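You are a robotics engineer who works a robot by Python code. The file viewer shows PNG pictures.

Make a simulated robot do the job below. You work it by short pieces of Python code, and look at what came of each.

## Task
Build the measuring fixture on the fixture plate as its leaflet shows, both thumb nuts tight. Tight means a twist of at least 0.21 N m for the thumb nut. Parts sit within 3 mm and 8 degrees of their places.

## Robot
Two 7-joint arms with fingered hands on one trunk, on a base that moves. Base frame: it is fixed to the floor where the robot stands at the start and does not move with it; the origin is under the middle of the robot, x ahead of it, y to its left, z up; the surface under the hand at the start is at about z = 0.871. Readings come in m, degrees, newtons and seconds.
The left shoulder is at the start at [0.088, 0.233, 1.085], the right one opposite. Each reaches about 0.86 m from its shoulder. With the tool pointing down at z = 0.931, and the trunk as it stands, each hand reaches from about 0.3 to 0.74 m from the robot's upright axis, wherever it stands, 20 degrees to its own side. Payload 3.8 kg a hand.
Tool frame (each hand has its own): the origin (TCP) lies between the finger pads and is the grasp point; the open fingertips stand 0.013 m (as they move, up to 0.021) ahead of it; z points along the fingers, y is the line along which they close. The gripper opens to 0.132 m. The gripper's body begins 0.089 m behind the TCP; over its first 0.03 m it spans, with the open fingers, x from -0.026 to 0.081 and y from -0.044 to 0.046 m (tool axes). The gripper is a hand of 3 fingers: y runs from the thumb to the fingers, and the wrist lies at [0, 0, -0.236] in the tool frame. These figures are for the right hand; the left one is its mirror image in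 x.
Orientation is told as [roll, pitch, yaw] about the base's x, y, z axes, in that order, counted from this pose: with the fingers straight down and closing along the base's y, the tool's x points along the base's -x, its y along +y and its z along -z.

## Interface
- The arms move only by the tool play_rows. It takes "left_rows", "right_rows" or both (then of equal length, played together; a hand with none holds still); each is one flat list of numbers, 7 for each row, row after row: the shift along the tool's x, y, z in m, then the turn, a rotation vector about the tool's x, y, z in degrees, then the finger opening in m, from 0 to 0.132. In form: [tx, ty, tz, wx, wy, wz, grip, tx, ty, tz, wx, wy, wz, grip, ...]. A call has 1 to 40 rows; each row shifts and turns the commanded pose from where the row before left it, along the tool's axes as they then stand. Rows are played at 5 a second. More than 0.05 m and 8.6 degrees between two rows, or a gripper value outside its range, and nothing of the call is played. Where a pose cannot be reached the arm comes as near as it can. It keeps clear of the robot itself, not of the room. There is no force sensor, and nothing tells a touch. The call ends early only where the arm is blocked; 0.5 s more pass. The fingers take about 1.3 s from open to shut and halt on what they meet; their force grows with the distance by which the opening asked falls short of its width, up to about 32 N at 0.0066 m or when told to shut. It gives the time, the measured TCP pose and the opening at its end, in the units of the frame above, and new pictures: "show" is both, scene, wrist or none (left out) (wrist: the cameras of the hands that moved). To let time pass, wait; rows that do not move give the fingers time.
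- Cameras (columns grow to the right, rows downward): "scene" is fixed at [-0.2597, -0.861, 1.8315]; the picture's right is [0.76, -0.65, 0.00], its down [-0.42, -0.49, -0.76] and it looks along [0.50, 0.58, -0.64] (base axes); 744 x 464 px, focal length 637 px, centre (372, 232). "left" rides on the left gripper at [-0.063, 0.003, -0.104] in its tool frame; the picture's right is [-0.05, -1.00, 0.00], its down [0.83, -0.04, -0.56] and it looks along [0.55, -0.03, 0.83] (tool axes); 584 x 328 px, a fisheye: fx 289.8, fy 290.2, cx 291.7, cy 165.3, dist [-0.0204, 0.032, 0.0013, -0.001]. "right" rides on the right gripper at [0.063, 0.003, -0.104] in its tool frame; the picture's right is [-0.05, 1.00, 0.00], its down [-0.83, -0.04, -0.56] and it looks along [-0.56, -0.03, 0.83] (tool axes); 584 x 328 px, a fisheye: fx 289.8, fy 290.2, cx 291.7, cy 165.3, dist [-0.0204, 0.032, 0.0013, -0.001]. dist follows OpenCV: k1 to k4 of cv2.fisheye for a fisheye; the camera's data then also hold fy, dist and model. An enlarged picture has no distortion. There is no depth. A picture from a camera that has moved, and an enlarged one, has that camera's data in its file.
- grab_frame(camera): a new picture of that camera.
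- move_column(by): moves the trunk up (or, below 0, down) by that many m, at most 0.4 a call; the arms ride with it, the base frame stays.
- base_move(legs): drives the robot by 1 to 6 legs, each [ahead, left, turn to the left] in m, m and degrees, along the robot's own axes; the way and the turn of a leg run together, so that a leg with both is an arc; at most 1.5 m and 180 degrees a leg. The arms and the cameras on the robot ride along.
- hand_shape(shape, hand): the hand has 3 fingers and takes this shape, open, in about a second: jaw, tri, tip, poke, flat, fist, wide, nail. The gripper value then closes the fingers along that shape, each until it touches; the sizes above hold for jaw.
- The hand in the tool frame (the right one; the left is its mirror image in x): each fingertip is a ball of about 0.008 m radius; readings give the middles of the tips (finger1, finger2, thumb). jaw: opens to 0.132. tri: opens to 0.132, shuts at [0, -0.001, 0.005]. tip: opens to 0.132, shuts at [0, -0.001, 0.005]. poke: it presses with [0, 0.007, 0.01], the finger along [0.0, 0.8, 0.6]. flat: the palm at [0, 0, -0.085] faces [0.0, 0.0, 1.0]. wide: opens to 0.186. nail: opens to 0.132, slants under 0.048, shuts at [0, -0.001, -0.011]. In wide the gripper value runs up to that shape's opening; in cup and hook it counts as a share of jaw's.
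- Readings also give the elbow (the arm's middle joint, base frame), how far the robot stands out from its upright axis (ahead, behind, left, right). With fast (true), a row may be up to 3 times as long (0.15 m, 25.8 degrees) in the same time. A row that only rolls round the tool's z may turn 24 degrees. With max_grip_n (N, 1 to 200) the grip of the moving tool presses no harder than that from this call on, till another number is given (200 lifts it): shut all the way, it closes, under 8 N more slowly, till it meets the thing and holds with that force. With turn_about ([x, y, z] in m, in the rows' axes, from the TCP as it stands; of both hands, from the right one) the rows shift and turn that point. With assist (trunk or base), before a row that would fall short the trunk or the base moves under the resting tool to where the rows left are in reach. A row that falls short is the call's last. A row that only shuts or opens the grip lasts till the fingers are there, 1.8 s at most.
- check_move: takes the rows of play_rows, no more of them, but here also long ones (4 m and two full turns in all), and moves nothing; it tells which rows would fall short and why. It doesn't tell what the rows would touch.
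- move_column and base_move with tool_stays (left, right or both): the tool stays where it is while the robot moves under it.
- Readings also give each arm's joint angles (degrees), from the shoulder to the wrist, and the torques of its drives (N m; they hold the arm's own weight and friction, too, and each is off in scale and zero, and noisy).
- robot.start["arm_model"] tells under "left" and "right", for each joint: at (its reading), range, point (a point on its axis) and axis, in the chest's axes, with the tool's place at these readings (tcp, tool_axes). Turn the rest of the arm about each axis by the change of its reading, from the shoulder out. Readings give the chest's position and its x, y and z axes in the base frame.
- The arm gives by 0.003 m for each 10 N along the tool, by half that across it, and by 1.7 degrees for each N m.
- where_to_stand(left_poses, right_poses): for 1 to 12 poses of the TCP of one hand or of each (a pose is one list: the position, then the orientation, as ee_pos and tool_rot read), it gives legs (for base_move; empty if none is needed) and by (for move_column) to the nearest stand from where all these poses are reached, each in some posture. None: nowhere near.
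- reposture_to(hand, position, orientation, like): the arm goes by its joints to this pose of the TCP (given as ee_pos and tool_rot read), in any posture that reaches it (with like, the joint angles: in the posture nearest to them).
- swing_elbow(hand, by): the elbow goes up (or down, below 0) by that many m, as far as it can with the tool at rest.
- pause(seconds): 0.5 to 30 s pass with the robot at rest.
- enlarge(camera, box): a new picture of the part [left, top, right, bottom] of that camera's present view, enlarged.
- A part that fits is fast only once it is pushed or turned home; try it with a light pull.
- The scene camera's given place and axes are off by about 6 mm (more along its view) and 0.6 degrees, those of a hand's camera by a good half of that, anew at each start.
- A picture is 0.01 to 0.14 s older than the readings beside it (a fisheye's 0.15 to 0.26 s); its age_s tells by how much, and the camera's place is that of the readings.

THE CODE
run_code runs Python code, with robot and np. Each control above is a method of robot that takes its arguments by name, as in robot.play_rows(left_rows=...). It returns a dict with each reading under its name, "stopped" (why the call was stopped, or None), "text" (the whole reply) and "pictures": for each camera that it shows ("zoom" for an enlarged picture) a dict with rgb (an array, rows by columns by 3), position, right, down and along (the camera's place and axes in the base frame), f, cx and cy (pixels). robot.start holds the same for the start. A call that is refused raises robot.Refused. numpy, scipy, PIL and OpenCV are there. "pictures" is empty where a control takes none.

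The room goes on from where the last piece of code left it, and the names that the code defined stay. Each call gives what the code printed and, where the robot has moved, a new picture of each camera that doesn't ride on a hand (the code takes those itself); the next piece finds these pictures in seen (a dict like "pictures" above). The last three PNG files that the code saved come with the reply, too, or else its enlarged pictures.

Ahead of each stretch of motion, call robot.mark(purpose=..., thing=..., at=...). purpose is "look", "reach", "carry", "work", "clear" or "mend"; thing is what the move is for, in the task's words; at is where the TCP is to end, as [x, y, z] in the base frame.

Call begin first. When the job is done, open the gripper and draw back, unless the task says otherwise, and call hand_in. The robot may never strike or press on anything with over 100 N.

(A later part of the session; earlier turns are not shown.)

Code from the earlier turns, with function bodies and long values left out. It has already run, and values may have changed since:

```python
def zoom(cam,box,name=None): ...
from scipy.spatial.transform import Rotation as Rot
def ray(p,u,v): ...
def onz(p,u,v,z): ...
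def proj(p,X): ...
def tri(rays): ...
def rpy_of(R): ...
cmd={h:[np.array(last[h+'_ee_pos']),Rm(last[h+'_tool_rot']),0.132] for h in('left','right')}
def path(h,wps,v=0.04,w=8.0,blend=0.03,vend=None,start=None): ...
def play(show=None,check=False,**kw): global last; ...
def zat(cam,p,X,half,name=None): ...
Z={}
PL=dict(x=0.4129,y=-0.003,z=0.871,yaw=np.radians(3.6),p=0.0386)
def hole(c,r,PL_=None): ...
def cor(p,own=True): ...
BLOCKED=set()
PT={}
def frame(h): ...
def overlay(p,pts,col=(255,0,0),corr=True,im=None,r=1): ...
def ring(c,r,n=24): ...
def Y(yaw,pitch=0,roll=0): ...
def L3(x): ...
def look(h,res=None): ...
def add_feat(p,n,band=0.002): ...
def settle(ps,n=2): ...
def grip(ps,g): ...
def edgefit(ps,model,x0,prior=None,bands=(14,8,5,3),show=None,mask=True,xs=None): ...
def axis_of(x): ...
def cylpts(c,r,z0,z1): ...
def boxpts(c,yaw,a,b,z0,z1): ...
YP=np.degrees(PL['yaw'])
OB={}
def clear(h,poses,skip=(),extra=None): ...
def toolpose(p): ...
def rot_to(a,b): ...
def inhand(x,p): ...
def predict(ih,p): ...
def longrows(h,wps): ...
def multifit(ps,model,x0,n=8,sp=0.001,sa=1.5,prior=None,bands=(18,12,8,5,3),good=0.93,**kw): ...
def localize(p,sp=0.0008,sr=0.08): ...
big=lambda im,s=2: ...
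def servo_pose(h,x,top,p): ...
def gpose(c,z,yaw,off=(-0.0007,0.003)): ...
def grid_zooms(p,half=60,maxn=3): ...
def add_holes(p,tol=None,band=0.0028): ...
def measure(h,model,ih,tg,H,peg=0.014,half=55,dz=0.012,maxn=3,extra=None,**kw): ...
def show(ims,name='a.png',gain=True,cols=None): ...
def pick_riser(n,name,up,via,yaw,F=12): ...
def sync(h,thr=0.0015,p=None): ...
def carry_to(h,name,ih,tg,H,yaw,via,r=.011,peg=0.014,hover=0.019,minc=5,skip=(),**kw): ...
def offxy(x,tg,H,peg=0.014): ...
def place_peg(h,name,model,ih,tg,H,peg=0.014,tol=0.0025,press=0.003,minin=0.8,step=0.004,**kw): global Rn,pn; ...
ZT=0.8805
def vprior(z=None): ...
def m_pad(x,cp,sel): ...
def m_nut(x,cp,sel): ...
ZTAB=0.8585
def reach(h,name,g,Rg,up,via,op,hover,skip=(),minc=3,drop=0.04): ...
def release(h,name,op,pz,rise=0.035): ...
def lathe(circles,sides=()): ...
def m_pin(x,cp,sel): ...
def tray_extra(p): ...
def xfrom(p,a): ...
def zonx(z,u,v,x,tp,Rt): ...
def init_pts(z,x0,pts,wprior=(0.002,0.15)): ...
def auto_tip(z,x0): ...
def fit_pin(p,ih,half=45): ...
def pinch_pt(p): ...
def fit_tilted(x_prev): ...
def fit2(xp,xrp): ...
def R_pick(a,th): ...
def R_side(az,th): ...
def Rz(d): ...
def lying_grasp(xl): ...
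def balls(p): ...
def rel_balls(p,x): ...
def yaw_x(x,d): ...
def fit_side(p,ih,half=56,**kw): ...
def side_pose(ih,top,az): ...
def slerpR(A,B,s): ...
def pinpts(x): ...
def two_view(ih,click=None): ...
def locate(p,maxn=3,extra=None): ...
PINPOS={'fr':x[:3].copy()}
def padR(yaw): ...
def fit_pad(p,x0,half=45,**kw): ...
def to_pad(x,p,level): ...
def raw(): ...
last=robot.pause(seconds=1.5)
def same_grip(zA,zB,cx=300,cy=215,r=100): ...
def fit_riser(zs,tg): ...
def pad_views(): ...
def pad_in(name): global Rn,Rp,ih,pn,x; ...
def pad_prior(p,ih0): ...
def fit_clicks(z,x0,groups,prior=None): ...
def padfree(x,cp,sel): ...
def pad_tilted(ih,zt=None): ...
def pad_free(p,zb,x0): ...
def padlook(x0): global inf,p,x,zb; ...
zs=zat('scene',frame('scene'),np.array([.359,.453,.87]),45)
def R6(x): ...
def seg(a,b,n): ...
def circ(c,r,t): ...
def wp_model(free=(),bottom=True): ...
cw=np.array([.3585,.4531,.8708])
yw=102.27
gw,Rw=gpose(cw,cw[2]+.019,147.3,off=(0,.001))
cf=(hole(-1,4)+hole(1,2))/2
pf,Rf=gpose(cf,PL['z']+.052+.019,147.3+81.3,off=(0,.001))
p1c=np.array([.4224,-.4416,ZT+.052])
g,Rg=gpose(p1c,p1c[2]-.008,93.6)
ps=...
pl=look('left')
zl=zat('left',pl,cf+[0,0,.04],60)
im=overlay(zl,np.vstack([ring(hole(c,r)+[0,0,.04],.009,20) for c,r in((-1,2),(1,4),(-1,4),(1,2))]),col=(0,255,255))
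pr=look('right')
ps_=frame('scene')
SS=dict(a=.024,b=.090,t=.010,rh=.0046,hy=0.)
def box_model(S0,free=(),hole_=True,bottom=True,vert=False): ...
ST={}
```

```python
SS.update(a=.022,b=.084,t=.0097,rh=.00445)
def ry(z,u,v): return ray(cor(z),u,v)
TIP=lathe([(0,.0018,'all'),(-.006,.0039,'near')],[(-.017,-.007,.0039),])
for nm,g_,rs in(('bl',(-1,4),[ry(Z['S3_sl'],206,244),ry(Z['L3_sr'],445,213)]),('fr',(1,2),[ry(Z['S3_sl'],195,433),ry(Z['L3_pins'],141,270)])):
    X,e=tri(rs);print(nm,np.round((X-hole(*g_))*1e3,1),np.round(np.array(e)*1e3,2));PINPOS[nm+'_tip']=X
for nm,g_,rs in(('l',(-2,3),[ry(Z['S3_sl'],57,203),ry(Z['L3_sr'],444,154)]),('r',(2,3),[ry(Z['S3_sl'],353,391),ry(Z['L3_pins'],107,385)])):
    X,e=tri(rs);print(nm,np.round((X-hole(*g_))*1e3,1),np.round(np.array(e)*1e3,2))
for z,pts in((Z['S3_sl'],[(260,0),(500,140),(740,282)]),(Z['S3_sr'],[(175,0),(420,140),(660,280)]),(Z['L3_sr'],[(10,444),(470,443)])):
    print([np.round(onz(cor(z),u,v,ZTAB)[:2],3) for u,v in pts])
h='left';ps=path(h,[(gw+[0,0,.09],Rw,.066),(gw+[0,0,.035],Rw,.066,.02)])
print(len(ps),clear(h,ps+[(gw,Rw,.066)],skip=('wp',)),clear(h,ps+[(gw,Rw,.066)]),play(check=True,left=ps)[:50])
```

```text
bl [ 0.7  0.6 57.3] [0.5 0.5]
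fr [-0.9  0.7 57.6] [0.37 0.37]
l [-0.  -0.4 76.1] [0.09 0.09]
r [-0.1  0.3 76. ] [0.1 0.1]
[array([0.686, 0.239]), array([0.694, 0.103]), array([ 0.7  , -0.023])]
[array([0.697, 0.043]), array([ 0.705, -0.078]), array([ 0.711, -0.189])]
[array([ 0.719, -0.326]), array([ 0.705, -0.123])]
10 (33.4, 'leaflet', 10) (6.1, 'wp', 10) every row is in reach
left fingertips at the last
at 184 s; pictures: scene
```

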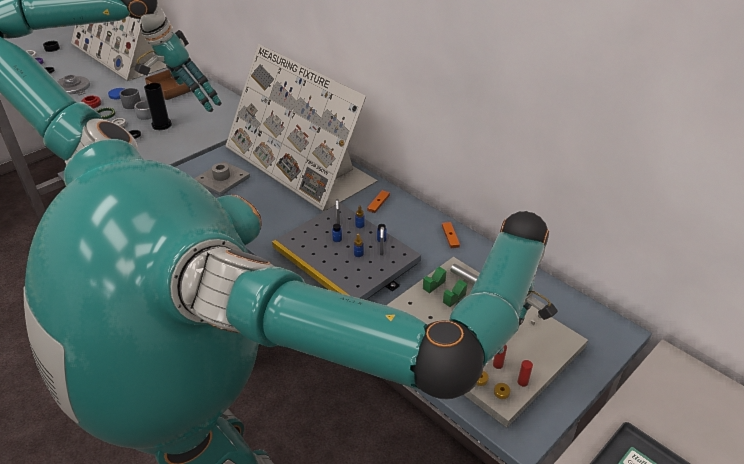

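```python
robot.mark(purpose='reach',thing='workpiece',at=L3(gw));play(left=settle(ps))
def wp_pics(h,x0,half=164):
    p=look(h);z=zoom(h,[292-half*1.0,164-half,292+half*1.0,164+half]);z['cam']=h;return p,z
p,z=wp_pics('left',None)
xw,inf=multifit([z],wp_model(),np.r_[cw,0,0,np.radians(yw)],n=3,rot3=True);print(xw[:3],np.degrees(xw[3:]),inf['inl'],inf['med'],inf['n'])
t,R=toolpose(p);print('tcp-cmd',np.round((t-cmd['left'][0])*1e3,1),'boss in tool',np.round(R.T@(xw[:3]-t)*1e3,1))
show([p['rgb'],inf['ims'][0]])
```

```text
left t 186.6 pos [0.3593, 0.4533, 0.9302] err mm [ 0.3 -0.6  5.4] rot [-0.2, 0.2, 147.5] open 0.0655 q [44.1, 101.0, -45.5, 111.7, -83.1, 74.8, 83.4]
[0.3591 0.4533 0.87  ] [  0.0724  -0.1003 102.2404] 1.0 0.27 218
tcp-cmd [ 1.9 -0.   0.7] boss in tool [-1.   1.5 55.5]
at 187 s; pictures: scene, a.png
```

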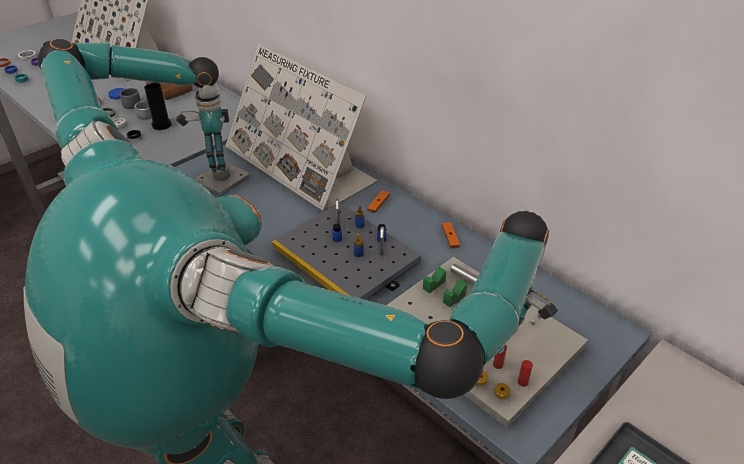

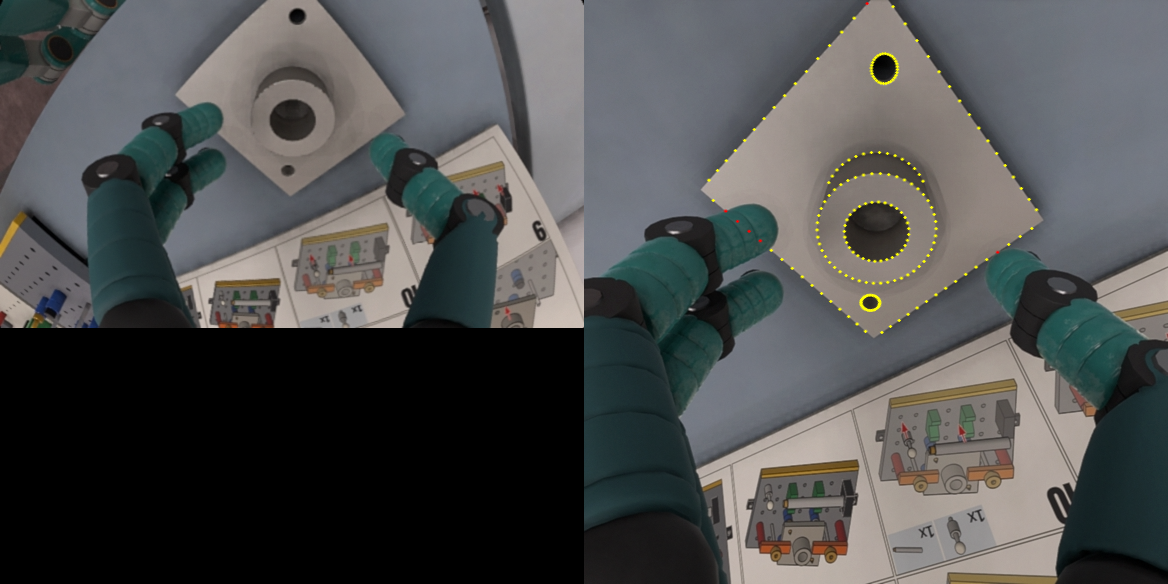

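```python
g2=cmd['left'][0]+R@np.array([-.0005,0,0])+[0,0,-.0365]
ps=path('left',[(g2,None,.056,.018)]);ps=grip(settle(ps,1),0.0)
play(left=settle(ps,1),max_grip_n=200)
p,z=wp_pics('left',None)
xw,inf=multifit([z],wp_model(),xw,n=3,rot3=True);print(xw[:3],np.degrees(xw[3:]),inf['inl'],inf['med'],inf['n'])
t,R=toolpose(p);print('tcp-cmd',np.round((t-cmd['left'][0])*1e3,1),'boss in tool',np.round(R.T@(xw[:3]-t)*1e3,1),last['left_fingertips'])
show([overlay(z,balls(p),col=(255,0,255),im=inf['ims'][0],r=3)])
```

```text
left t 189.1 pos [0.3583, 0.4536, 0.8911] err mm [-0.3 -0.6  2.8] rot [-0.1, 0.2, 147.5] open 0.0349 q [41.2, 98.4, -47.4, 111.1, -87.0, 71.0, 84.2]
[0.3594 0.453  0.8717] [ -0.0814   0.0002 102.2774] 0.98 0.24 191
tcp-cmd [0.8 0.2 1.7] boss in tool [ 0.8  1.2 18.3] [[-0.0118, 0.0244, 0.0041], [0.0132, 0.0264, 0.0047], [-0.0002, -0.0249, 0.0043]]
at 189 s; pictures: scene, a.png
```

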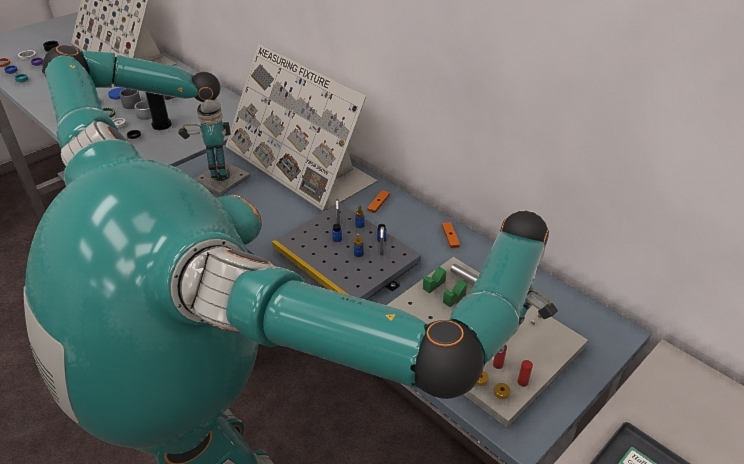

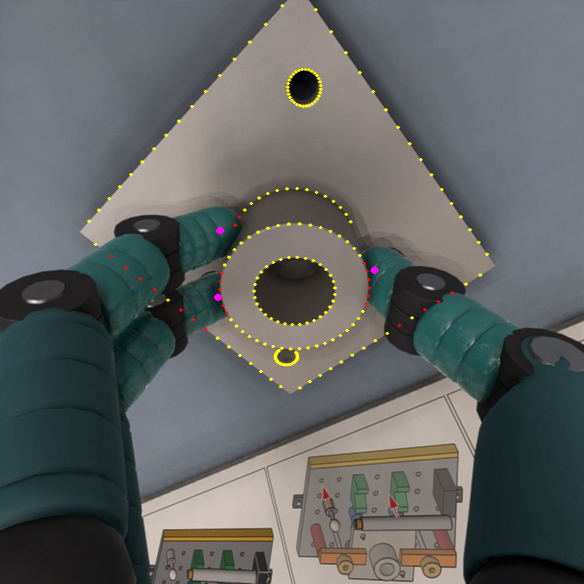

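```python
def ih6(x,p):
    t,R=toolpose(p);return R.T@(x[:3]-t),R.T@R6(x)
def x6(pos,Rw_):
    rv=Rot.from_matrix(rot_to([0,0,1],Rw_[:,2])).as_rotvec();M=Rot.from_rotvec([rv[0],rv[1],0]).as_matrix().T@Rw_;return np.r_[pos,rv[:2],np.arctan2(M[1,0],M[0,0])]
def pred6(ih,p):
    t,R=toolpose(p);return x6(t+R@ih[0],R@ih[1])
def pose6(ih,pos,yaw):
    R=Rot.from_euler('z',yaw,degrees=True).as_matrix()@ih[1].T;return np.array(pos)-R@ih[0],R
def servo6(h,x,p,pos,yaw):
    t,R=toolpose(p);D=Rot.from_euler('z',yaw,degrees=True).as_matrix()@R6(x).T;t2=np.array(pos)+D@(t-x[:3]);return cmd[h][0]+(t2-t),D@cmd[h][1]
ihw=ih6(xw,p);YW=YP+180-0.0
bl,fr_=hole(-1,4)+[.0005,.0005,0],hole(1,2)+[-.0008,.0006,0];cfw=(bl+fr_)/2+[0,0,.052];YW=np.degrees(np.arctan2(*(bl-fr_)[1::-1]))-45+180;print(cfw,YW)
ph,Rh=pose6(ihw,cfw+[0,0,.025],YW);print(ph,rpy_of(Rh))
h='left';R0=cmd[h][1];Rmid=R0@Rot.from_rotvec(Rot.from_matrix(R0.T@Rh).as_rotvec()*.6).as_matrix()
p0=cmd[h][0];ps=[(p0+[0,0,d],R0,0.) for d in(.004,.012,.025)]
ps+=path(h,[(p0+[-.01,-.01,.075],None,None,.025),(np.array([.375,.24,1.03]),Rmid,None,.035),(ph+[0,0,.045],Rh,None,.035),(ph,Rh,None,.015)],start=ps[-1])
W=np.vstack([boxpts([0,0],0,.1,.108,-.012,0)[::7]]);ex=(ihw[0]+W@ihw[1].T,np.zeros(len(W))+.001)
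print(len(ps),clear(h,ps[1:],extra=ex,skip=('wp',)),clear(h,ps[1:-3],extra=ex,skip=('wp',)),play(check=True,left=ps)[:60])
```

```text
[0.4554 0.0019 0.9387] 182.9979457002962
[0.454  0.0021 0.9821] [  -0.1021   -0.1655 -131.7719]
23 (2.9, 'leaflet', 0) (2.9, 'leaflet', 0) every row is in reach
left fingertips at the last pose, as n
at 189 s; pictures: scene
```

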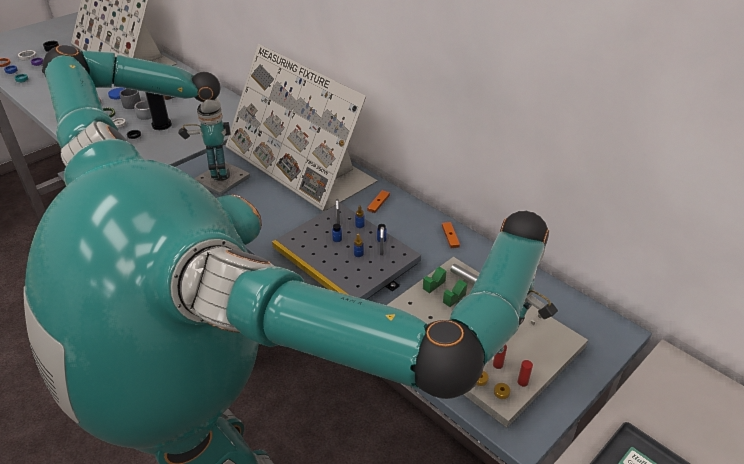

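```python
c=clear(h,ps[4:],extra=ex,skip=('wp',));print(c);assert c[0]>4
robot.mark(purpose='carry',thing='workpiece',at=L3(ph-[0,0,.025]));play(left=settle(ps))
def wp_measure():
    global p,z,xw,ihw,inf,zs
    p=look('left');lo=locate(p);z=zoom('left',[128,0,456,328]);z['cam']='left'
    xw,inf=multifit([z],wp_model(),pred6(ihw,p),n=4,rot3=True);ihw=ih6(xw,p);t,R=toolpose(p)
    Rw_=R6(xw);hs=[xw[:3]+Rw_@[s*.036,s*.036,-.012] for s in(-1,1)]
    print(lo,'fit',inf['inl'],inf['med'],inf['n'],'\ncentre',np.round((xw[:3]-cfw)*1e3,1),'tilt',np.round(np.degrees(xw[3:5]),2),'yaw',round((np.degrees(xw[5])-YW+180)%360-180,2),'holes-pins',np.round((hs[0]-bl-[0,0,.04])*1e3,1),np.round((hs[1]-fr_-[0,0,.04])*1e3,1),'tcp-cmd',np.round((t-cmd['left'][0])*1e3,1),'ih',np.round(ihw[0]*1e3,1))
    zs=zat('scene',frame('scene'),cfw,35);im=overlay(zs,wp_model()(xw,zs['position'],None)[0],col=(0,255,255))
    show([inf['ims'][0],im])
wp_measure()
```

```text
(13.2, 'stud_l', 18)
left t 194.9 pos [0.454, 0.004, 0.9848] err mm [-0.   1.9  2.7] rot [0.0, 0.1, -131.7] open 0.0349 q [145.3, 15.1, -145.8, 87.9, -8.9, 45.8, 172.8]
(7, 0.32, array([-1.6,  0.4, -0.1]), array([ 0.  , -0.02,  0.01])) fit 0.99 0.25 186 
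centre [ 1.5  0.2 25.3] tilt [0.28 1.24] yaw 0.02 holes-pins [ 0.9 -0.1 24.8] [ 1.6  0.7 25.9] tcp-cmd [1.2 0.8 0.3] ih [ 0.5  1.8 18.3]
at 195 s; pictures: scene, a.png
```

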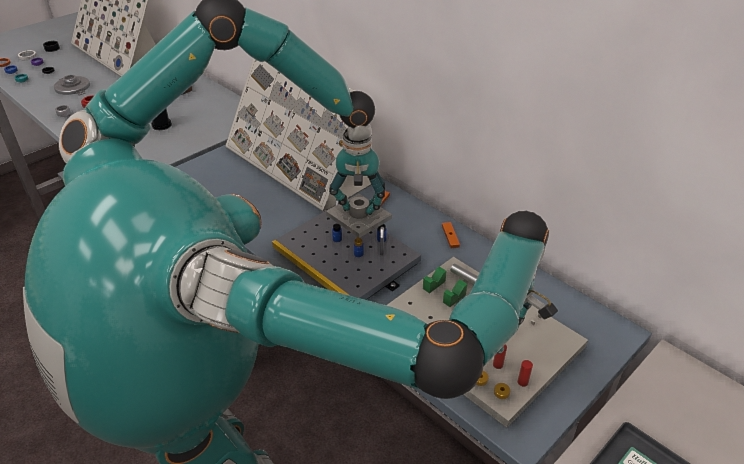

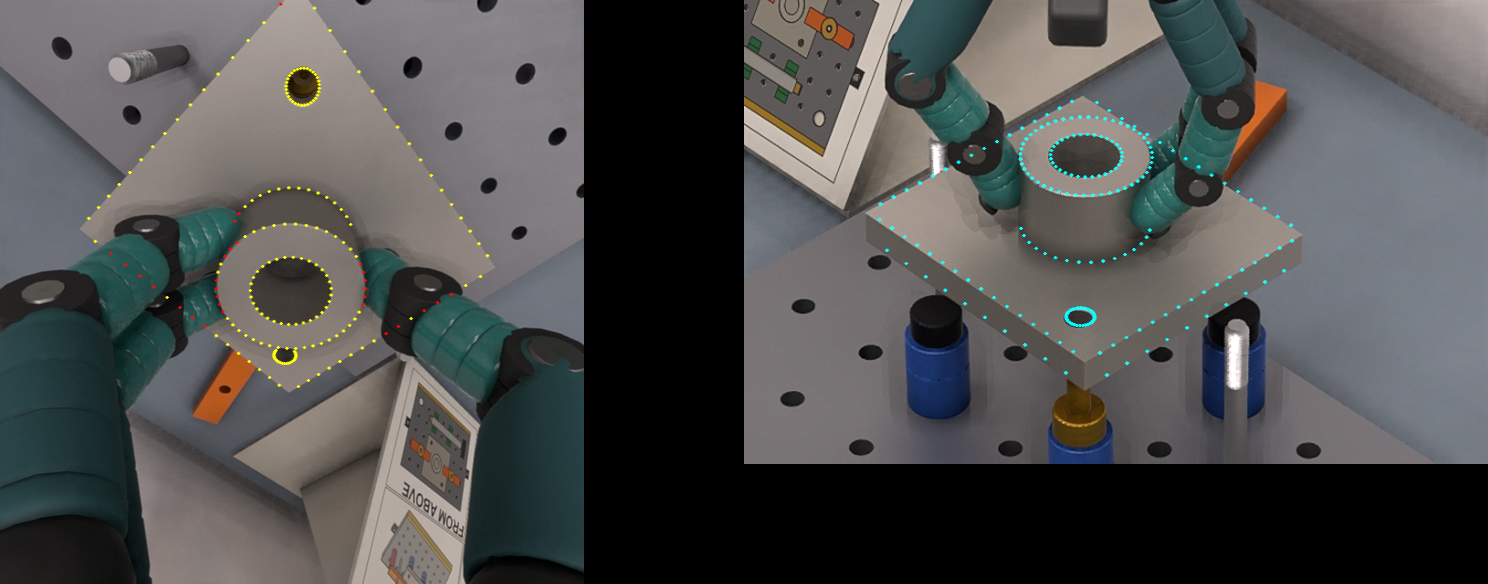

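```python
pn,Rn=servo6(h,xw,p,cfw,YW)
ps=[(pn+[0,0,d],Rn,0.) for d in(.022,.019,.016,.012,.008,.004,.001,-.001)]
print(play(check=True,left=ps)[:40]);robot.mark(purpose='work',thing='workpiece',at=L3(pn))
play(left=settle(ps));wp_measure()
```

```text
every row is in reach
left fingertips at
left t 197.0 pos [0.4529, 0.0025, 0.96] err mm [0.7 0.5 4.3] rot [1.2, 0.6, -131.6] open 0.0349 q [144.0, 13.7, -146.3, 90.1, -9.1, 40.4, 173.3]
(8, 0.2, array([0.3, 0.3, 1. ]), array([-0.01,  0.01, -0.02])) fit 0.98 0.23 187 
centre [-0.3  0.   0.5] tilt [ 0.05 -0.06] yaw 0.0 holes-pins [-0.6 -0.3  0.6] [0.1 0.4 0.4] tcp-cmd [1.  0.9 1.6] ih [ 0.5  1.7 18.2]
at 197 s; pictures: scene, a.png
```

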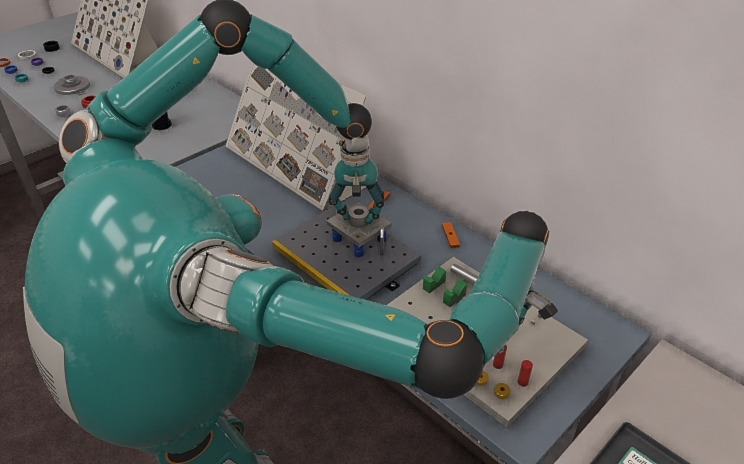

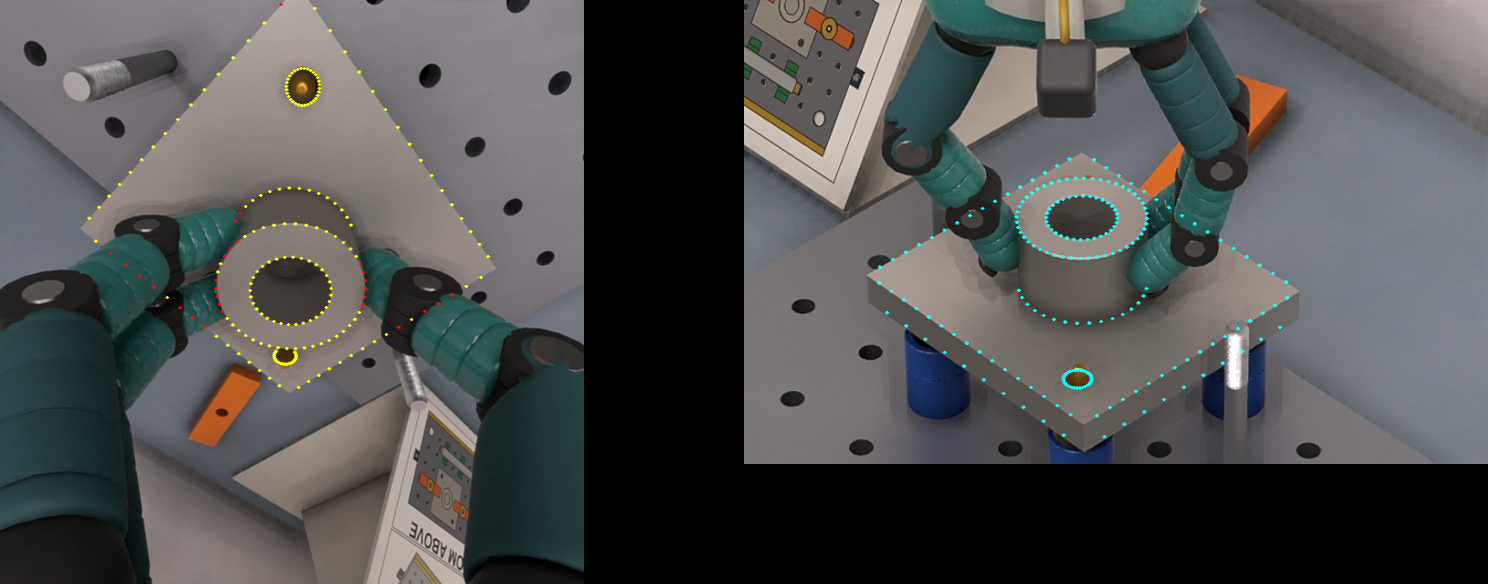

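```python
h='left';OB['wp']=np.vstack([boxpts(cfw,YP,.1,.108,cfw[2]-.012,cfw[2]),cylpts(cfw,.022,cfw[2],cfw[2]+.028)])
OB['strap_l']=boxpts(ST['sl'],np.degrees(ST['sl'][5]),.022,.084,ZTAB,ZTAB+.01);OB['strap_r']=boxpts(ST['sr'],np.degrees(ST['sr'][5]),.022,.084,ZTAB,ZTAB+.01)
BLOCKED|={(0,2),(0,3),(0,4),(-1,3),(1,3)}
p0=cmd[h][0]+[0,0,.001];R0=cmd[h][1];pw=np.array([.40,.33,1.09])
ps=[(p0,R0,.056)]
ps+=path(h,[(p0+[0,0,.05],None,.07,.025),(np.array([.42,.14,1.07]),Y(175),.07),(pw,Y(100),.07)],start=ps[-1],w=8.4)
print(len(ps),clear(h,ps[1:]),clear(h,ps[4:]),play(check=True,left=ps)[:60])
robot.mark(purpose='clear',thing='workpiece',at=L3(pw));play(left=settle(ps))
pl=look('left');print(locate(pl));z=zat('left',pl,cfw,70);x_,inf=multifit([z],wp_model(),np.r_[cfw,0,0,np.radians(YW)],n=3,rot3=True);print(np.round((x_[:3]-cfw)*1e3,1),np.degrees(x_[3:]),inf['inl']);show([pl['rgb'],inf['ims'][0]])
```

```text
20 (6.3, 'wp', 0) (41.0, 'wp', 0) every row is in reach
left fingertips at the last pose, as n
left t 201.5 pos [0.3983, 0.3324, 1.0931] err mm [-1.7  2.4  3.1] rot [-0.5, 0.0, 100.2] open 0.07 q [139.6, 88.6, -123.0, 110.5, -63.3, 81.1, 47.8]
(27, 0.26, array([-1. ,  0.5,  1.2]), array([-0.03, -0.02,  0.01]))
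[-1.   0.8  0.6] [ -0.2175  -0.116  182.8811] 0.89
at 202 s; pictures: scene, a.png
```

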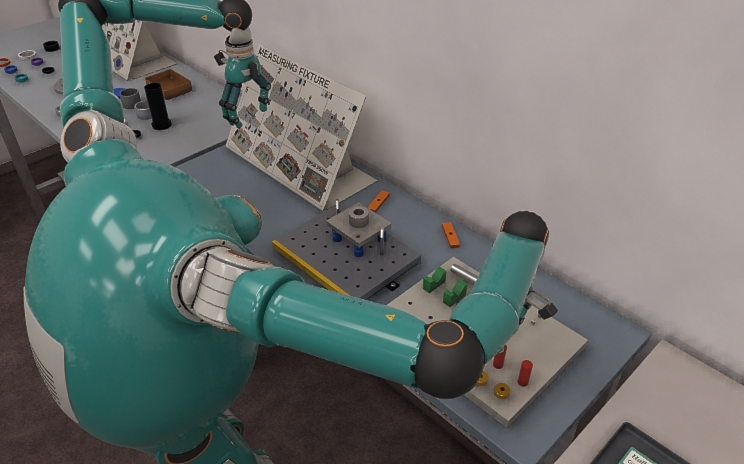

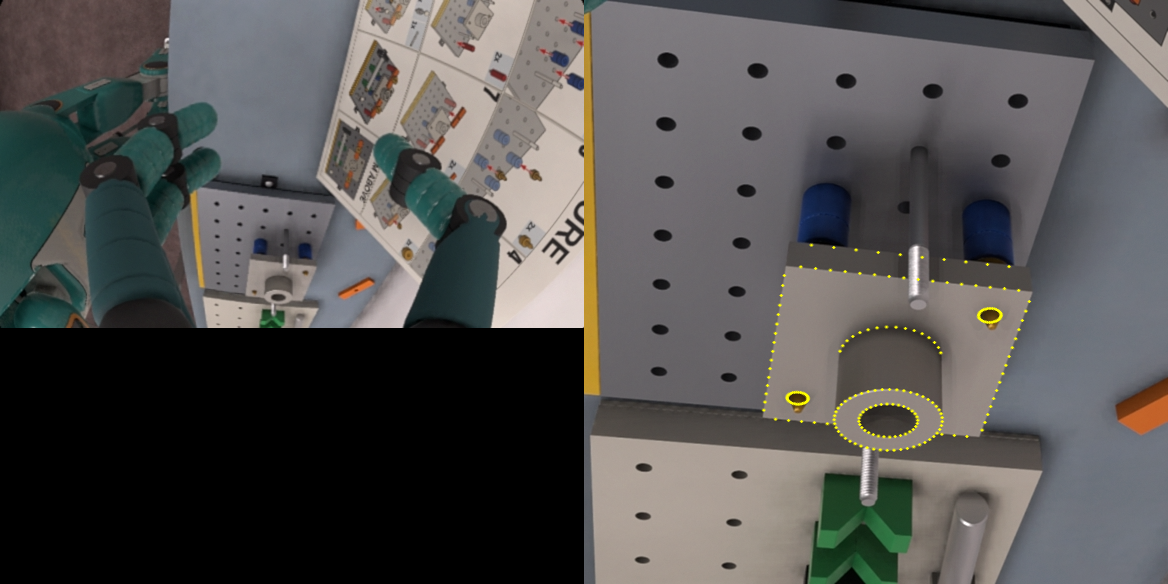

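```python
h='right';p=look(h);tray_extra(p)
for n in('nut1','nut2'): add_feat(zat(h,p,PT[n],30),n)
print(localize(p));
POST=lathe([(-.0005,.010,'all'),(-.0515,.010,'near')],[(-.051,-.001,.010)])
z=zat(h,p,p1c-[0,0,.02],50)
def post_free(x,cp,sel): return lathe([(-.0005,x[5],'all'),(-x[6],x[5],'near')],[(-.051,-.001,x[5])])(x,cp,sel)
x,inf=edgefit([z],post_free,np.r_[p1c,0,0,.01,.0515],prior=lambda y:np.r_[y[3]/1e-4,y[4]/1e-4,(y[2]-y[6]-.0005-ZT)/1e-4]);print(x,inf['inl'],inf['med'])
t,R=toolpose(p);print('tcp-cmd',np.round((t-cmd[h][0])*1e3,1))
z2=zat(h,p,np.array([.4259,-.4975,ZT+.04]),40);x2,inf2=edgefit([z2],POST,np.r_[.4259,-.4975,x[2],0,0],prior=vprior(x[2]));print(x2,inf2['inl'],inf2['n'])
show([inf['ims'][0],inf2['ims'][0]])
```

```text
thr1 off mm [ 1.34 -0.22] r 4.81
thr2 off mm [ 1.35 -0.34] r 4.82
thr3 off mm [ 1.33 -0.4 ] r 4.82
nut1 off mm [ 1.06 -0.43] r 4.4
nut2 off mm [ 1.07 -0.46] r 4.4
(5, 0.47, array([1. , 0.4, 0.4]), array([-0.  ,  0.05, -0.04]))
[ 0.4222 -0.4414  0.9321  0.     -0.      0.01    0.0511] 0.98 0.33
tcp-cmd [-1.5  1.1 -0.6]
[ 0.4257 -0.4975  0.9321  0.     -0.    ] 1.0 36
at 202 s; pictures: a.png
```

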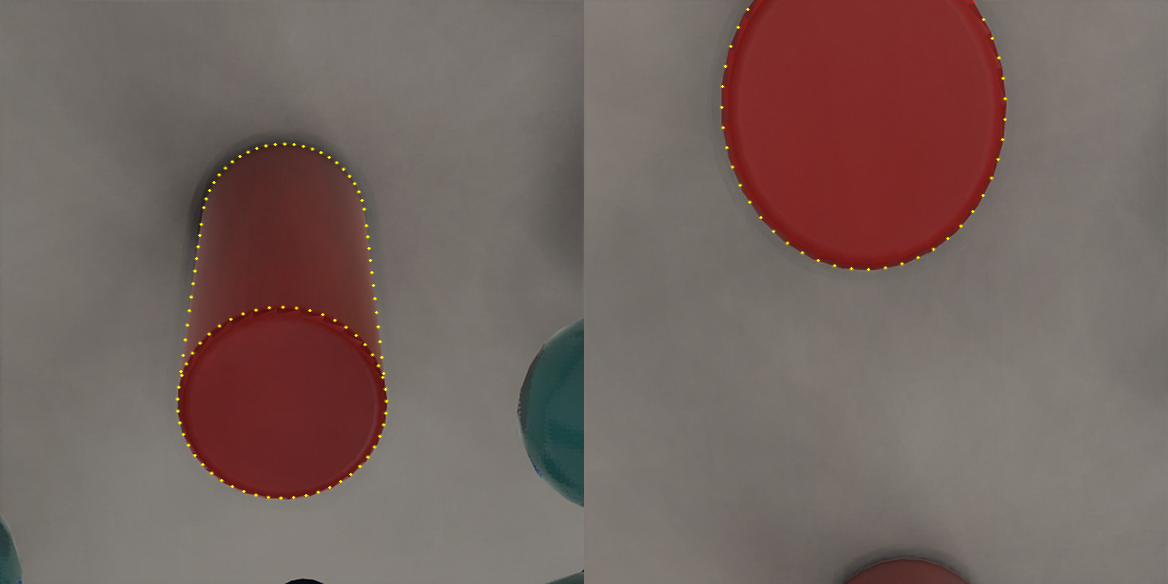

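```python
POST=lathe([(-.0007,.010,'all'),(-.0513,.010,'near')],[(-.051,-.001,.010)])
p1c=np.array([.4222,-.4414,ZT+.052]);p2c=np.array([.4257,-.4975,ZT+.052]);sync(h,p=p)
g,Rg=gpose(p1c,p1c[2]-.014,93.6)
ps=path(h,[(g+[0,0,.02],Rg,.036,.02),(g,Rg,.034,.012)]);ps=grip(settle(ps,1),0.)
robot.mark(purpose='reach',thing='red post',at=L3(g));play(right=settle(ps,1),max_grip_n=12)
p=look(h);tray_extra(p)
for n in('nut1','nut2'): add_feat(zat(h,p,PT[n],30),n)
print(localize(p));z=zat(h,p,p1c-[0,0,.015],65);x,inf=multifit([z],POST,np.r_[p1c,0,0]);ih=inhand(x,p);print(np.round((x[:3]-p1c)*1e3,1),np.degrees(x[3:]),inf['inl'],inf['n'],ih,np.round((toolpose(p)[0]-cmd[h][0])*1e3,1));show(inf['ims'])
```

```text
re-based by [-1.5  1.5 -0.5]
turn re-based by 0.6
right t 204.3 pos [0.4252, -0.4431, 0.9193] err mm [-0.  -1.2  0.8] rot [-0.1, 0.2, 93.7] open 0.0126 q [58.5, 88.8, -55.8, 99.2, -87.1, 80.3, 21.4]
thr2 off mm [-0.17 -0.58] r 4.82
thr3 off mm [-0.09 -0.75] r 4.83
nut1 off mm [-0.48 -1.1 ] r 4.42
nut2 off mm [-0.36 -1.37] r 4.43
(4, 0.62, array([-0.1,  0.7,  1.4]), array([-0.05, -0.02, -0.01]))
[1.8 0.3 0.5] [-0.3682  0.9816] 0.86 73 (array([-0.0029,  0.0015, -0.0153]), array([-0.0033, -0.0199, -0.9998])) [ 0.5 -2.1 -0.8]
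at 204 s; pictures: scene, a.png
```

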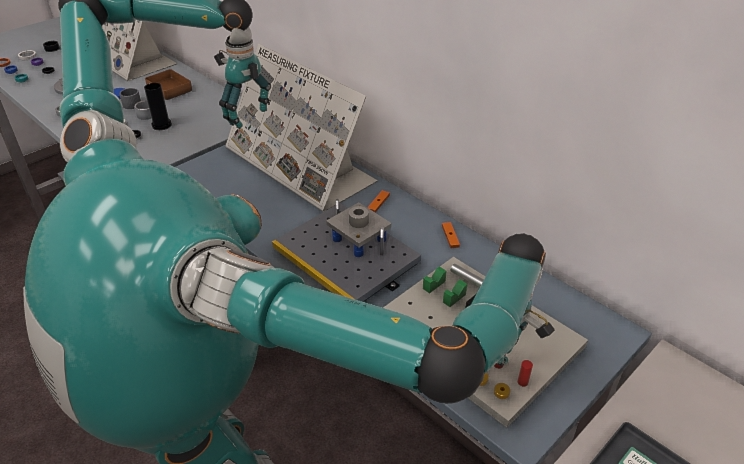

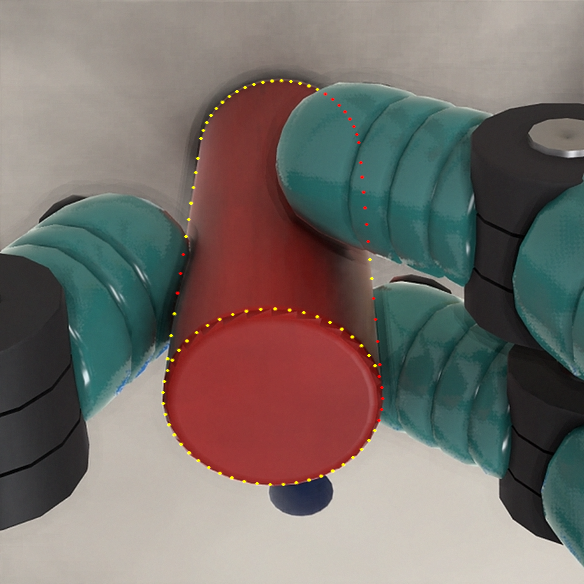

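```python
tg=hole(-3,3);ih=(np.array([-.0015,.002,ih[0][2]]),np.array([0,-.02,-.9998]))
carry_to(h,'red post',ih,tg,.052,93.6,[(np.array([.40,-.33,1.01]),None),(np.array([.385,-.02,1.025]),None)],r=.010,skip=('post1','plate'),drop=.04)
p,x,ih,inf=measure(h,POST,ih,tg,.052,half=70,dz=.02,sa=2);zl=zat('left',frame('left'),tg+[0,0,.03],35)
show([inf['ims'][0],overlay(zl,POST(x,zl['position'],None)[0],col=(0,255,255))])
```

```text
22 (10.7, 'stud_l', 14) every row is in reach
right fingertips at the last pose, as 
right t 209.3 pos [0.4482, 0.1076, 0.9427] err mm [-3.  -0.4  0.3] rot [-1.1, 0.0, 93.8] open 0.0108 q [97.5, 14.1, -72.3, 72.3, -93.8, 89.7, 73.7]
loc (9, 0.35, array([-0.1,  0.3, -0.9]), array([ 0.01,  0.01, -0.01])) | fit 0.35 0.89 70 tilt [-0.65 -2.56] 
 base-hole mm [-1.81  0.35 18.22] pegtip [-1.19  0.19  4.24] tcp-cmd [-2.84 -0.9  -0.83] ih [ -3.5   3.2 -15.4] [-0.017  0.023 -1.   ]
at 209 s; pictures: scene, a.png
```

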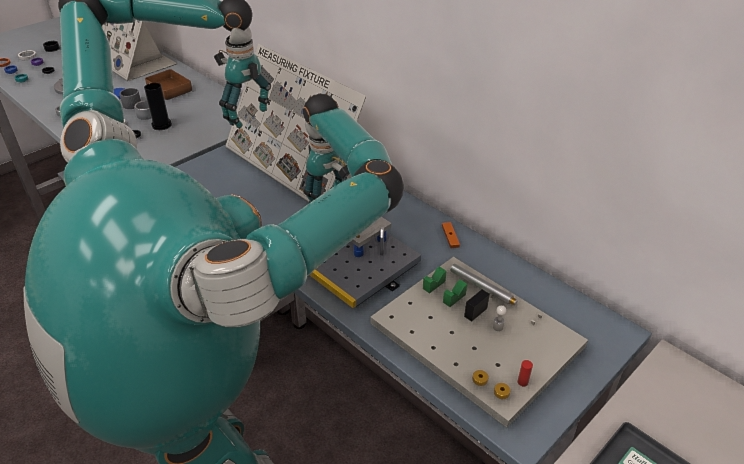

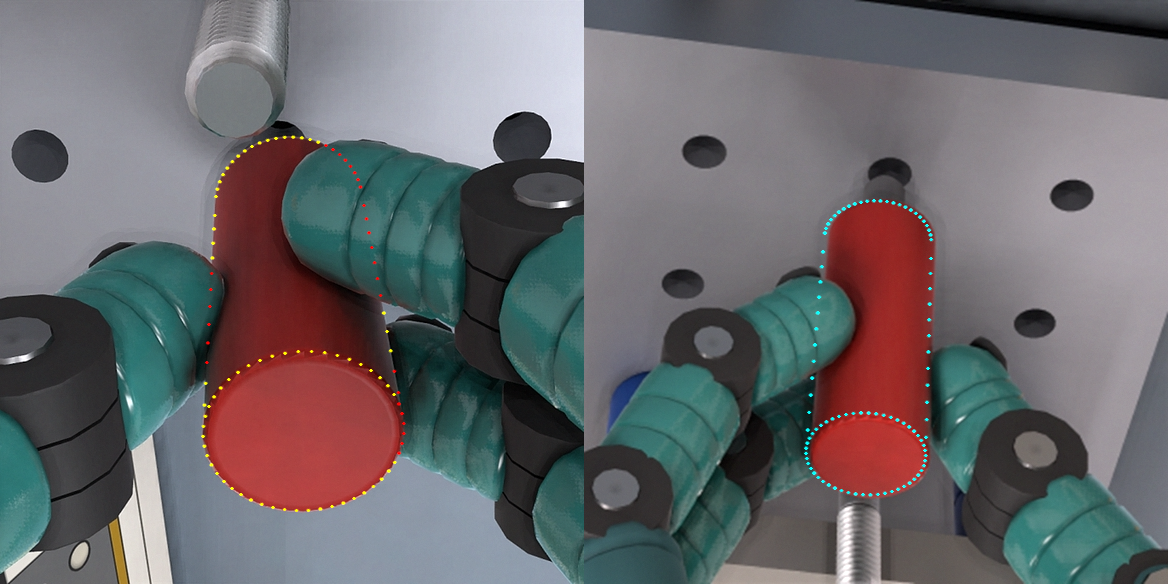

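```python
def other(h): return 'left' if h=='right' else 'right'
def measure2(h,model,ih,tg,H,peg=.014,half=70,dz=.02,half2=35,cam2=None,maxn=3,**kw):
    p=look(h);lo=locate(p,maxn);x0=predict(ih,p);zs=[zat(h,p,x0[:3]-[0,0,dz],half)]
    c2=cam2 or other(h);p2=frame(c2);l2=locate(p2,2) if c2!='scene' else None
    zs.append(zat(c2,p2,x0[:3]-[0,0,dz],half2));x,inf=multifit(zs,model,x0,**kw);a=axis_of(x)[:,2];t,R=toolpose(p);inf['z']=zs
    print('loc',lo and lo[:2],l2 and l2[:2],'| fit',inf['med'],inf['inl'],inf['n'],'tilt',np.round(np.degrees(x[3:5]),2),'\n base-hole mm',np.round((x[:3]-a*H-tg)*1e3,2),'pegtip',np.round((x[:3]-a*(H+peg)-tg)*1e3,2),'tcp-cmd',np.round((t-cmd[h][0])*1e3,2),'ih',np.round(inhand(x,p)[0]*1e3,1),np.round(inhand(x,p)[1],3))
    show(inf['ims']);return p,x,inhand(x,p),inf
p,x,ih,inf=measure2(h,POST,ih,tg,.052)
pn,Rn=servo_pose(h,x,tg+[0,0,.052+.014+.0015],p);play(right=settle(path(h,[(pn,Rn,None,.003)])))
p,x,ih,inf=measure2(h,POST,ih,tg,.052)
```

```text
loc (18, 0.31) (22, 0.26) | fit 0.58 0.8 148 tilt [-0.48 -2.56] 
 base-hole mm [-1.82  0.44 18.26] pegtip [-1.19  0.33  4.27] tcp-cmd [-2.82 -0.89 -0.85] ih [ -3.4   3.2 -15.4] [-0.014  0.024 -1.   ]
right t 210.2 pos [0.4531, 0.1063, 0.9386] err mm [-1.6 -0.9 -0.9] rot [1.1, -0.5, 93.8] open 0.0108 q [97.0, 13.2, -71.8, 68.4, -92.2, 90.0, 70.4]
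loc (9, 0.55) (23, 0.31) | fit 0.49 0.83 148 tilt [ 0.02 -0.23] 
 base-hole mm [ 1.54 -0.17 14.98] pegtip [ 1.6  -0.17  0.98] tcp-cmd [-1.47 -1.11 -1.32] ih [ -3.4   3.2 -15.4] [-0.011  0.025 -1.   ]
at 210 s; pictures: scene, a.png
```

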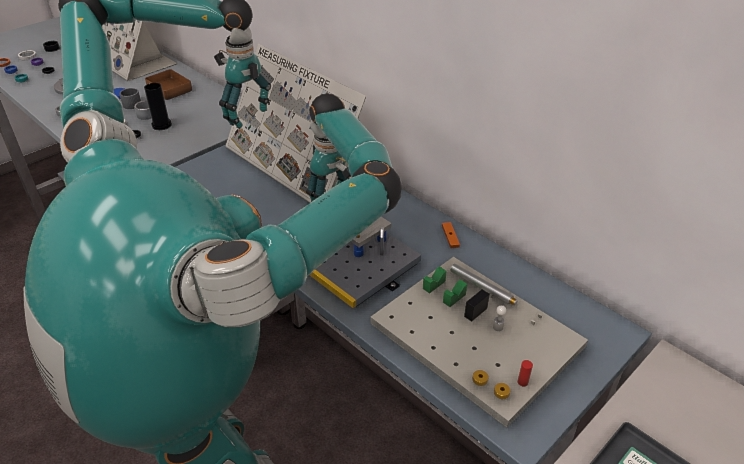

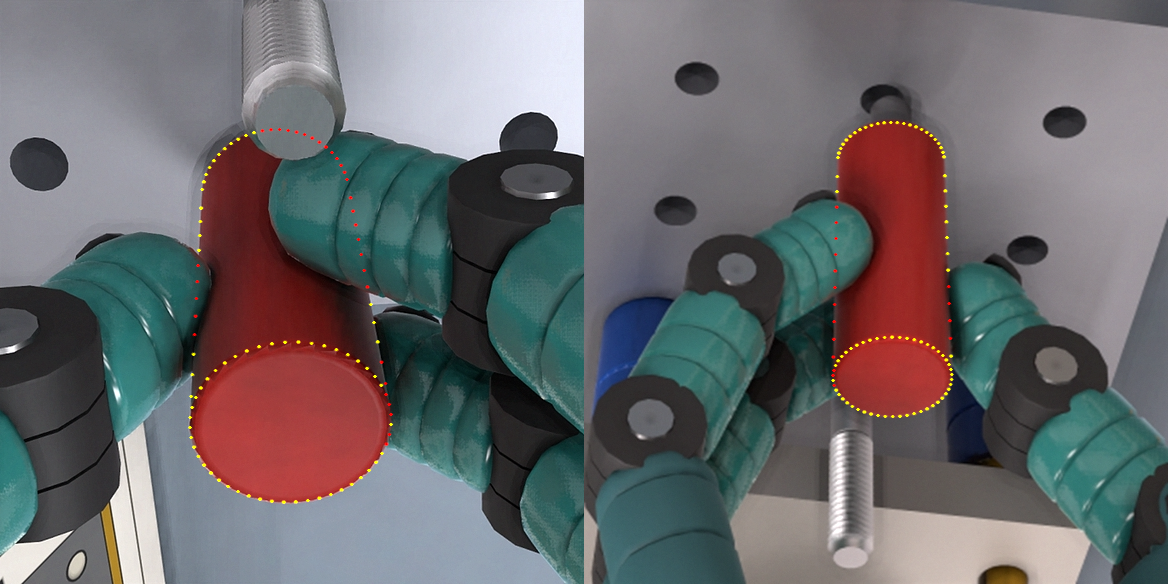

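```python
def enter(h,x,p,top,peg,depth=.003,gain=.9,g=0.):
    pn,Rn=servo_pose(h,x,top+[0,0,peg],p);c=cmd[h][0];xy=c+(pn-c)*gain;xy[2]=pn[2]
    if np.degrees(np.hypot(x[3],x[4]))<.7:
        t,R=toolpose(p);Rn=cmd[h][1];a=axis_of(x)[:,2];d=top-(x[:3]-a*(top[2]-PL['z']+peg));xy[:2]=c[:2]+d[:2]*gain
    return [(np.r_[xy[:2],c[2]],Rn,g),(xy,Rn,g),(xy-[0,0,depth],Rn,g)]
robot.mark(purpose='work',thing='red post',at=L3(cmd[h][0]-[.0015,0,.015]))
play(right=settle(enter(h,x,p,tg+[0,0,.052],.014)))
p,x,ih,inf=measure2(h,POST,ih,tg,.052)
```

```text
right t 211.3 pos [0.4519, 0.1073, 0.9361] err mm [-1.3 -0.1  0.6] rot [1.1, -0.5, 93.8] open 0.0108 q [96.8, 13.1, -72.0, 68.5, -92.4, 89.7, 70.6]
loc (9, 0.32) (23, 0.26) | fit 0.54 0.82 145 tilt [-0.87  0.38] 
 base-hole mm [ 0.27  0.6  11.31] pegtip [ 0.18  0.39 -2.69] tcp-cmd [-0.91  0.12 -1.17] ih [ -3.6   3.  -15.5] [-0.025  0.014 -1.   ]
at 211 s; pictures: scene, a.png
```

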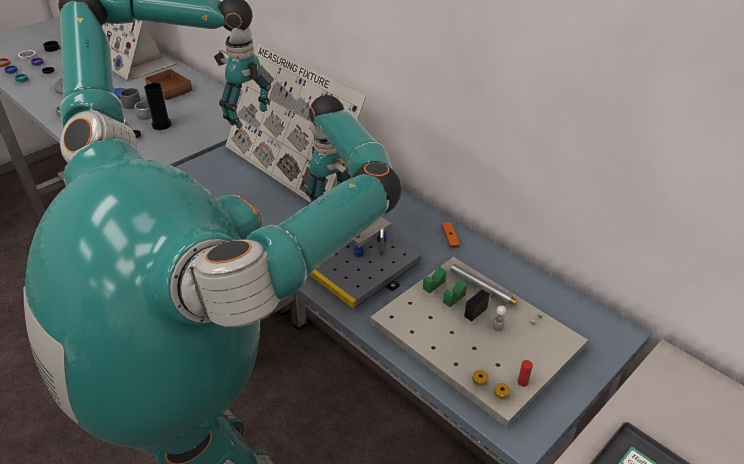

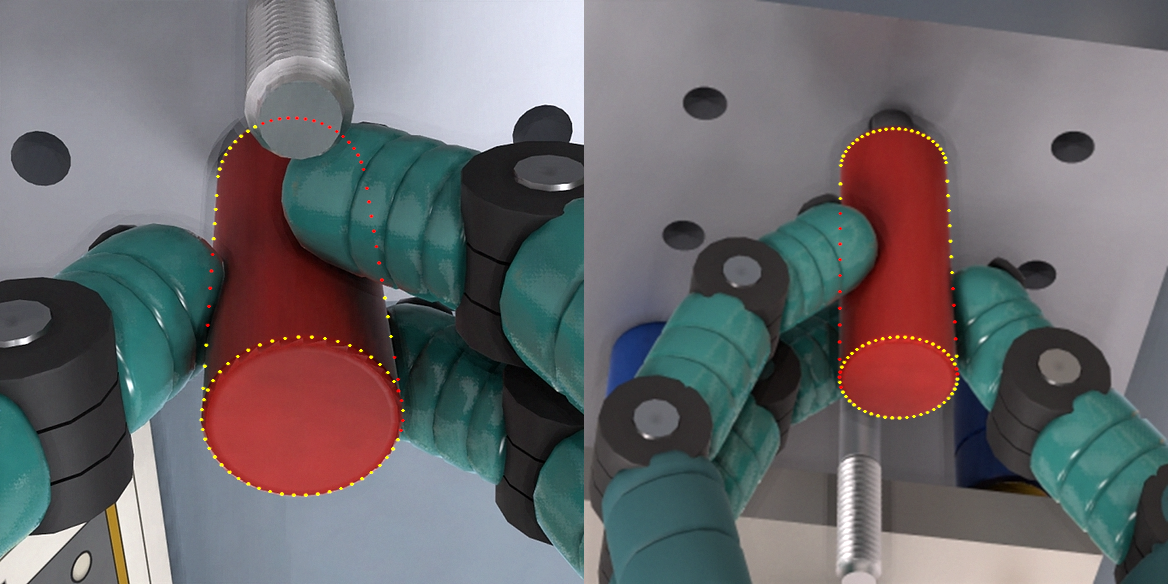

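```python
c=cmd[h][0]+[-.0004,-.0007,0];Rr=cmd[h][1]
play(right=settle([(c-[0,0,d],Rr,0.) for d in(.003,.007,.0105,.0132)]))
p,x,ih,inf=measure2(h,POST,ih,tg,.052)
```

```text
right t 212.6 pos [0.451, 0.1063, 0.9251] err mm [-1.8 -0.4  2.8] rot [1.2, -0.8, 93.9] open 0.0108 q [95.7, 13.1, -72.7, 68.6, -93.1, 88.7, 70.3]
loc (7, 0.3) (21, 0.3) | fit 0.49 0.86 153 tilt [1.35 0.62] 
 base-hole mm [0.35 0.22 0.41] pegtip [  0.19   0.55 -13.58] tcp-cmd [-0.29 -0.99  0.74] ih [ -3.    2.9 -15.9] [ 0.012  0.011 -1.   ]
at 213 s; pictures: scene, a.png
```

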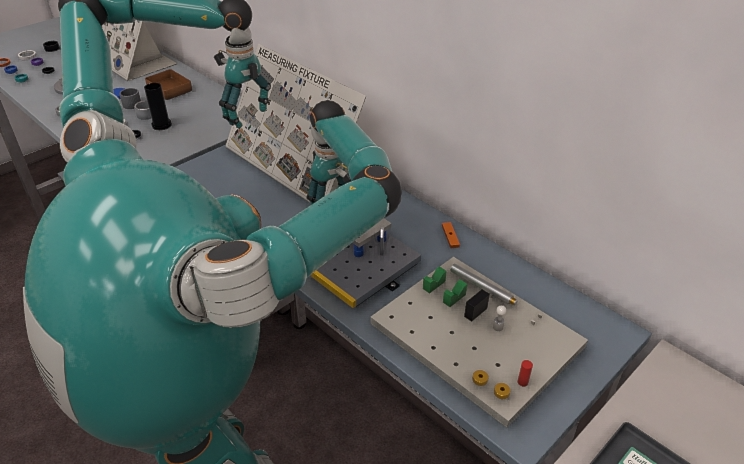

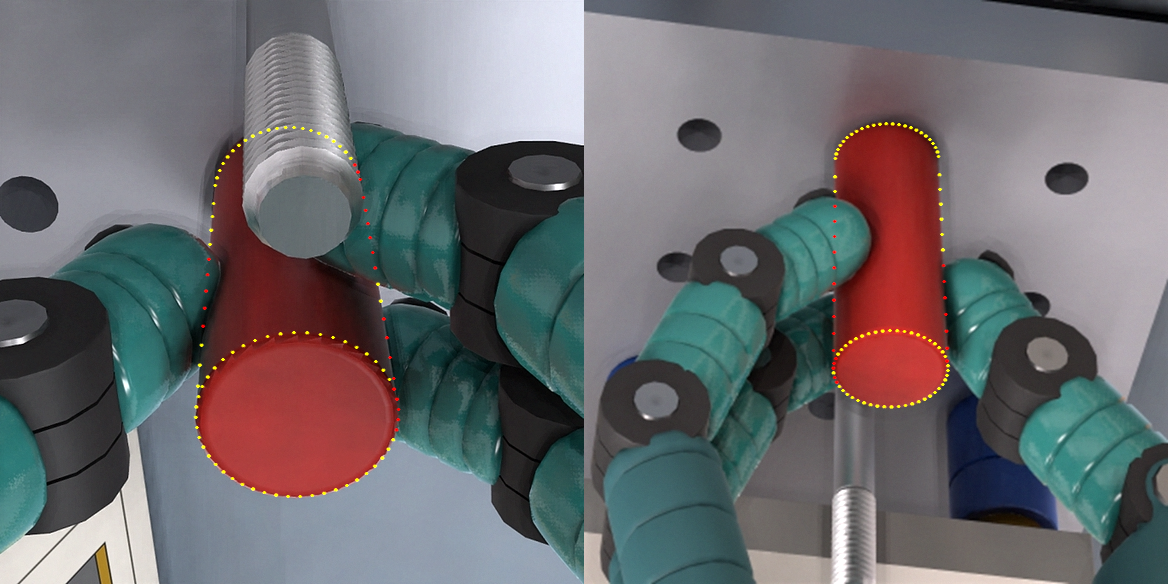

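```python
OB['post1']=cylpts(tg,.010,tg[2],tg[2]+.052);BLOCKED.add((-3,3))
up=release(h,'red post',.034,cmd[h][0][2]+.0018,rise=.06)
g,Rg=gpose(p2c,p2c[2]-.014,93.6)
reach(h,'red post',g,Rg,up,[(np.array([.40,0.0,1.02]),None),(np.array([.41,-.40,1.01]),None)],.036,.03,skip=('post2',),minc=3)
def loc_tray(h,names=('nut1','nut2')):
    p=look(h);tray_extra(p)
    for n in names:
        u,v=proj(cor(p),PT[n])
        if 12<u<572 and 12<v<316: add_feat(zat(h,p,PT[n],30),n,band=.003)
    print(localize(p),'tcp-cmd',np.round((toolpose(p)[0]-cmd[h][0])*1e3,1));return p
p=loc_tray(h);z=zat(h,p,p2c-[0,0,.02],50);x,inf=multifit([z],POST,np.r_[p2c,0,0],prior=vprior(p2c[2]));print(np.round((x[:3]-p2c)*1e3,1),inf['inl'])
zl=zat('left',frame('left'),tg+[0,0,.03],35);show([inf['ims'][0],overlay(zl,POST(np.r_[tg+[0,0,.052],0,0],zl['position'],None)[0],col=(0,255,255))])
```

```text
right t 214.0 pos [0.4513, 0.1059, 0.9246] err mm [-1.5 -0.8  0.5] rot [1.1, -0.7, 93.9] open 0.0356 q [95.7, 13.1, -72.7, 68.6, -93.2, 88.7, 70.4]
22 (13.1, 'post1', 0) every row is in reach
right fingertips at the last pose, as 
right t 219.0 pos [0.427, -0.4993, 0.9509] err mm [-1.7 -1.3  2.4] rot [-0.1, 0.0, 93.9] open 0.0373 q [63.7, 93.4, -60.5, 91.4, -81.5, 81.2, 10.2]
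thr1 off mm [ 0.27 -0.2 ] r 4.79
thr2 off mm [ 0.17 -0.13] r 4.8
thr3 off mm [ 0.05 -0.05] r 4.81
nut1 rejected (array([ 0.3681, -0.4462,  0.8974]), np.float64(0.003406376822621086), 0.19602244826294946, 0.375)
nut2 rejected (array([ 0.3766, -0.4886,  0.8974]), np.float64(0.0025569692947067972), 0.13842213380621526, 0.6527777777777778)
(3, 0.32, array([-0.2, -0.1, -0.2]), array([-0.01,  0.04, -0.06])) tcp-cmd [-1.3 -2.   0.4]
[-0.3 -0.   0. ] 0.91
at 219 s; pictures: scene, a.png
```

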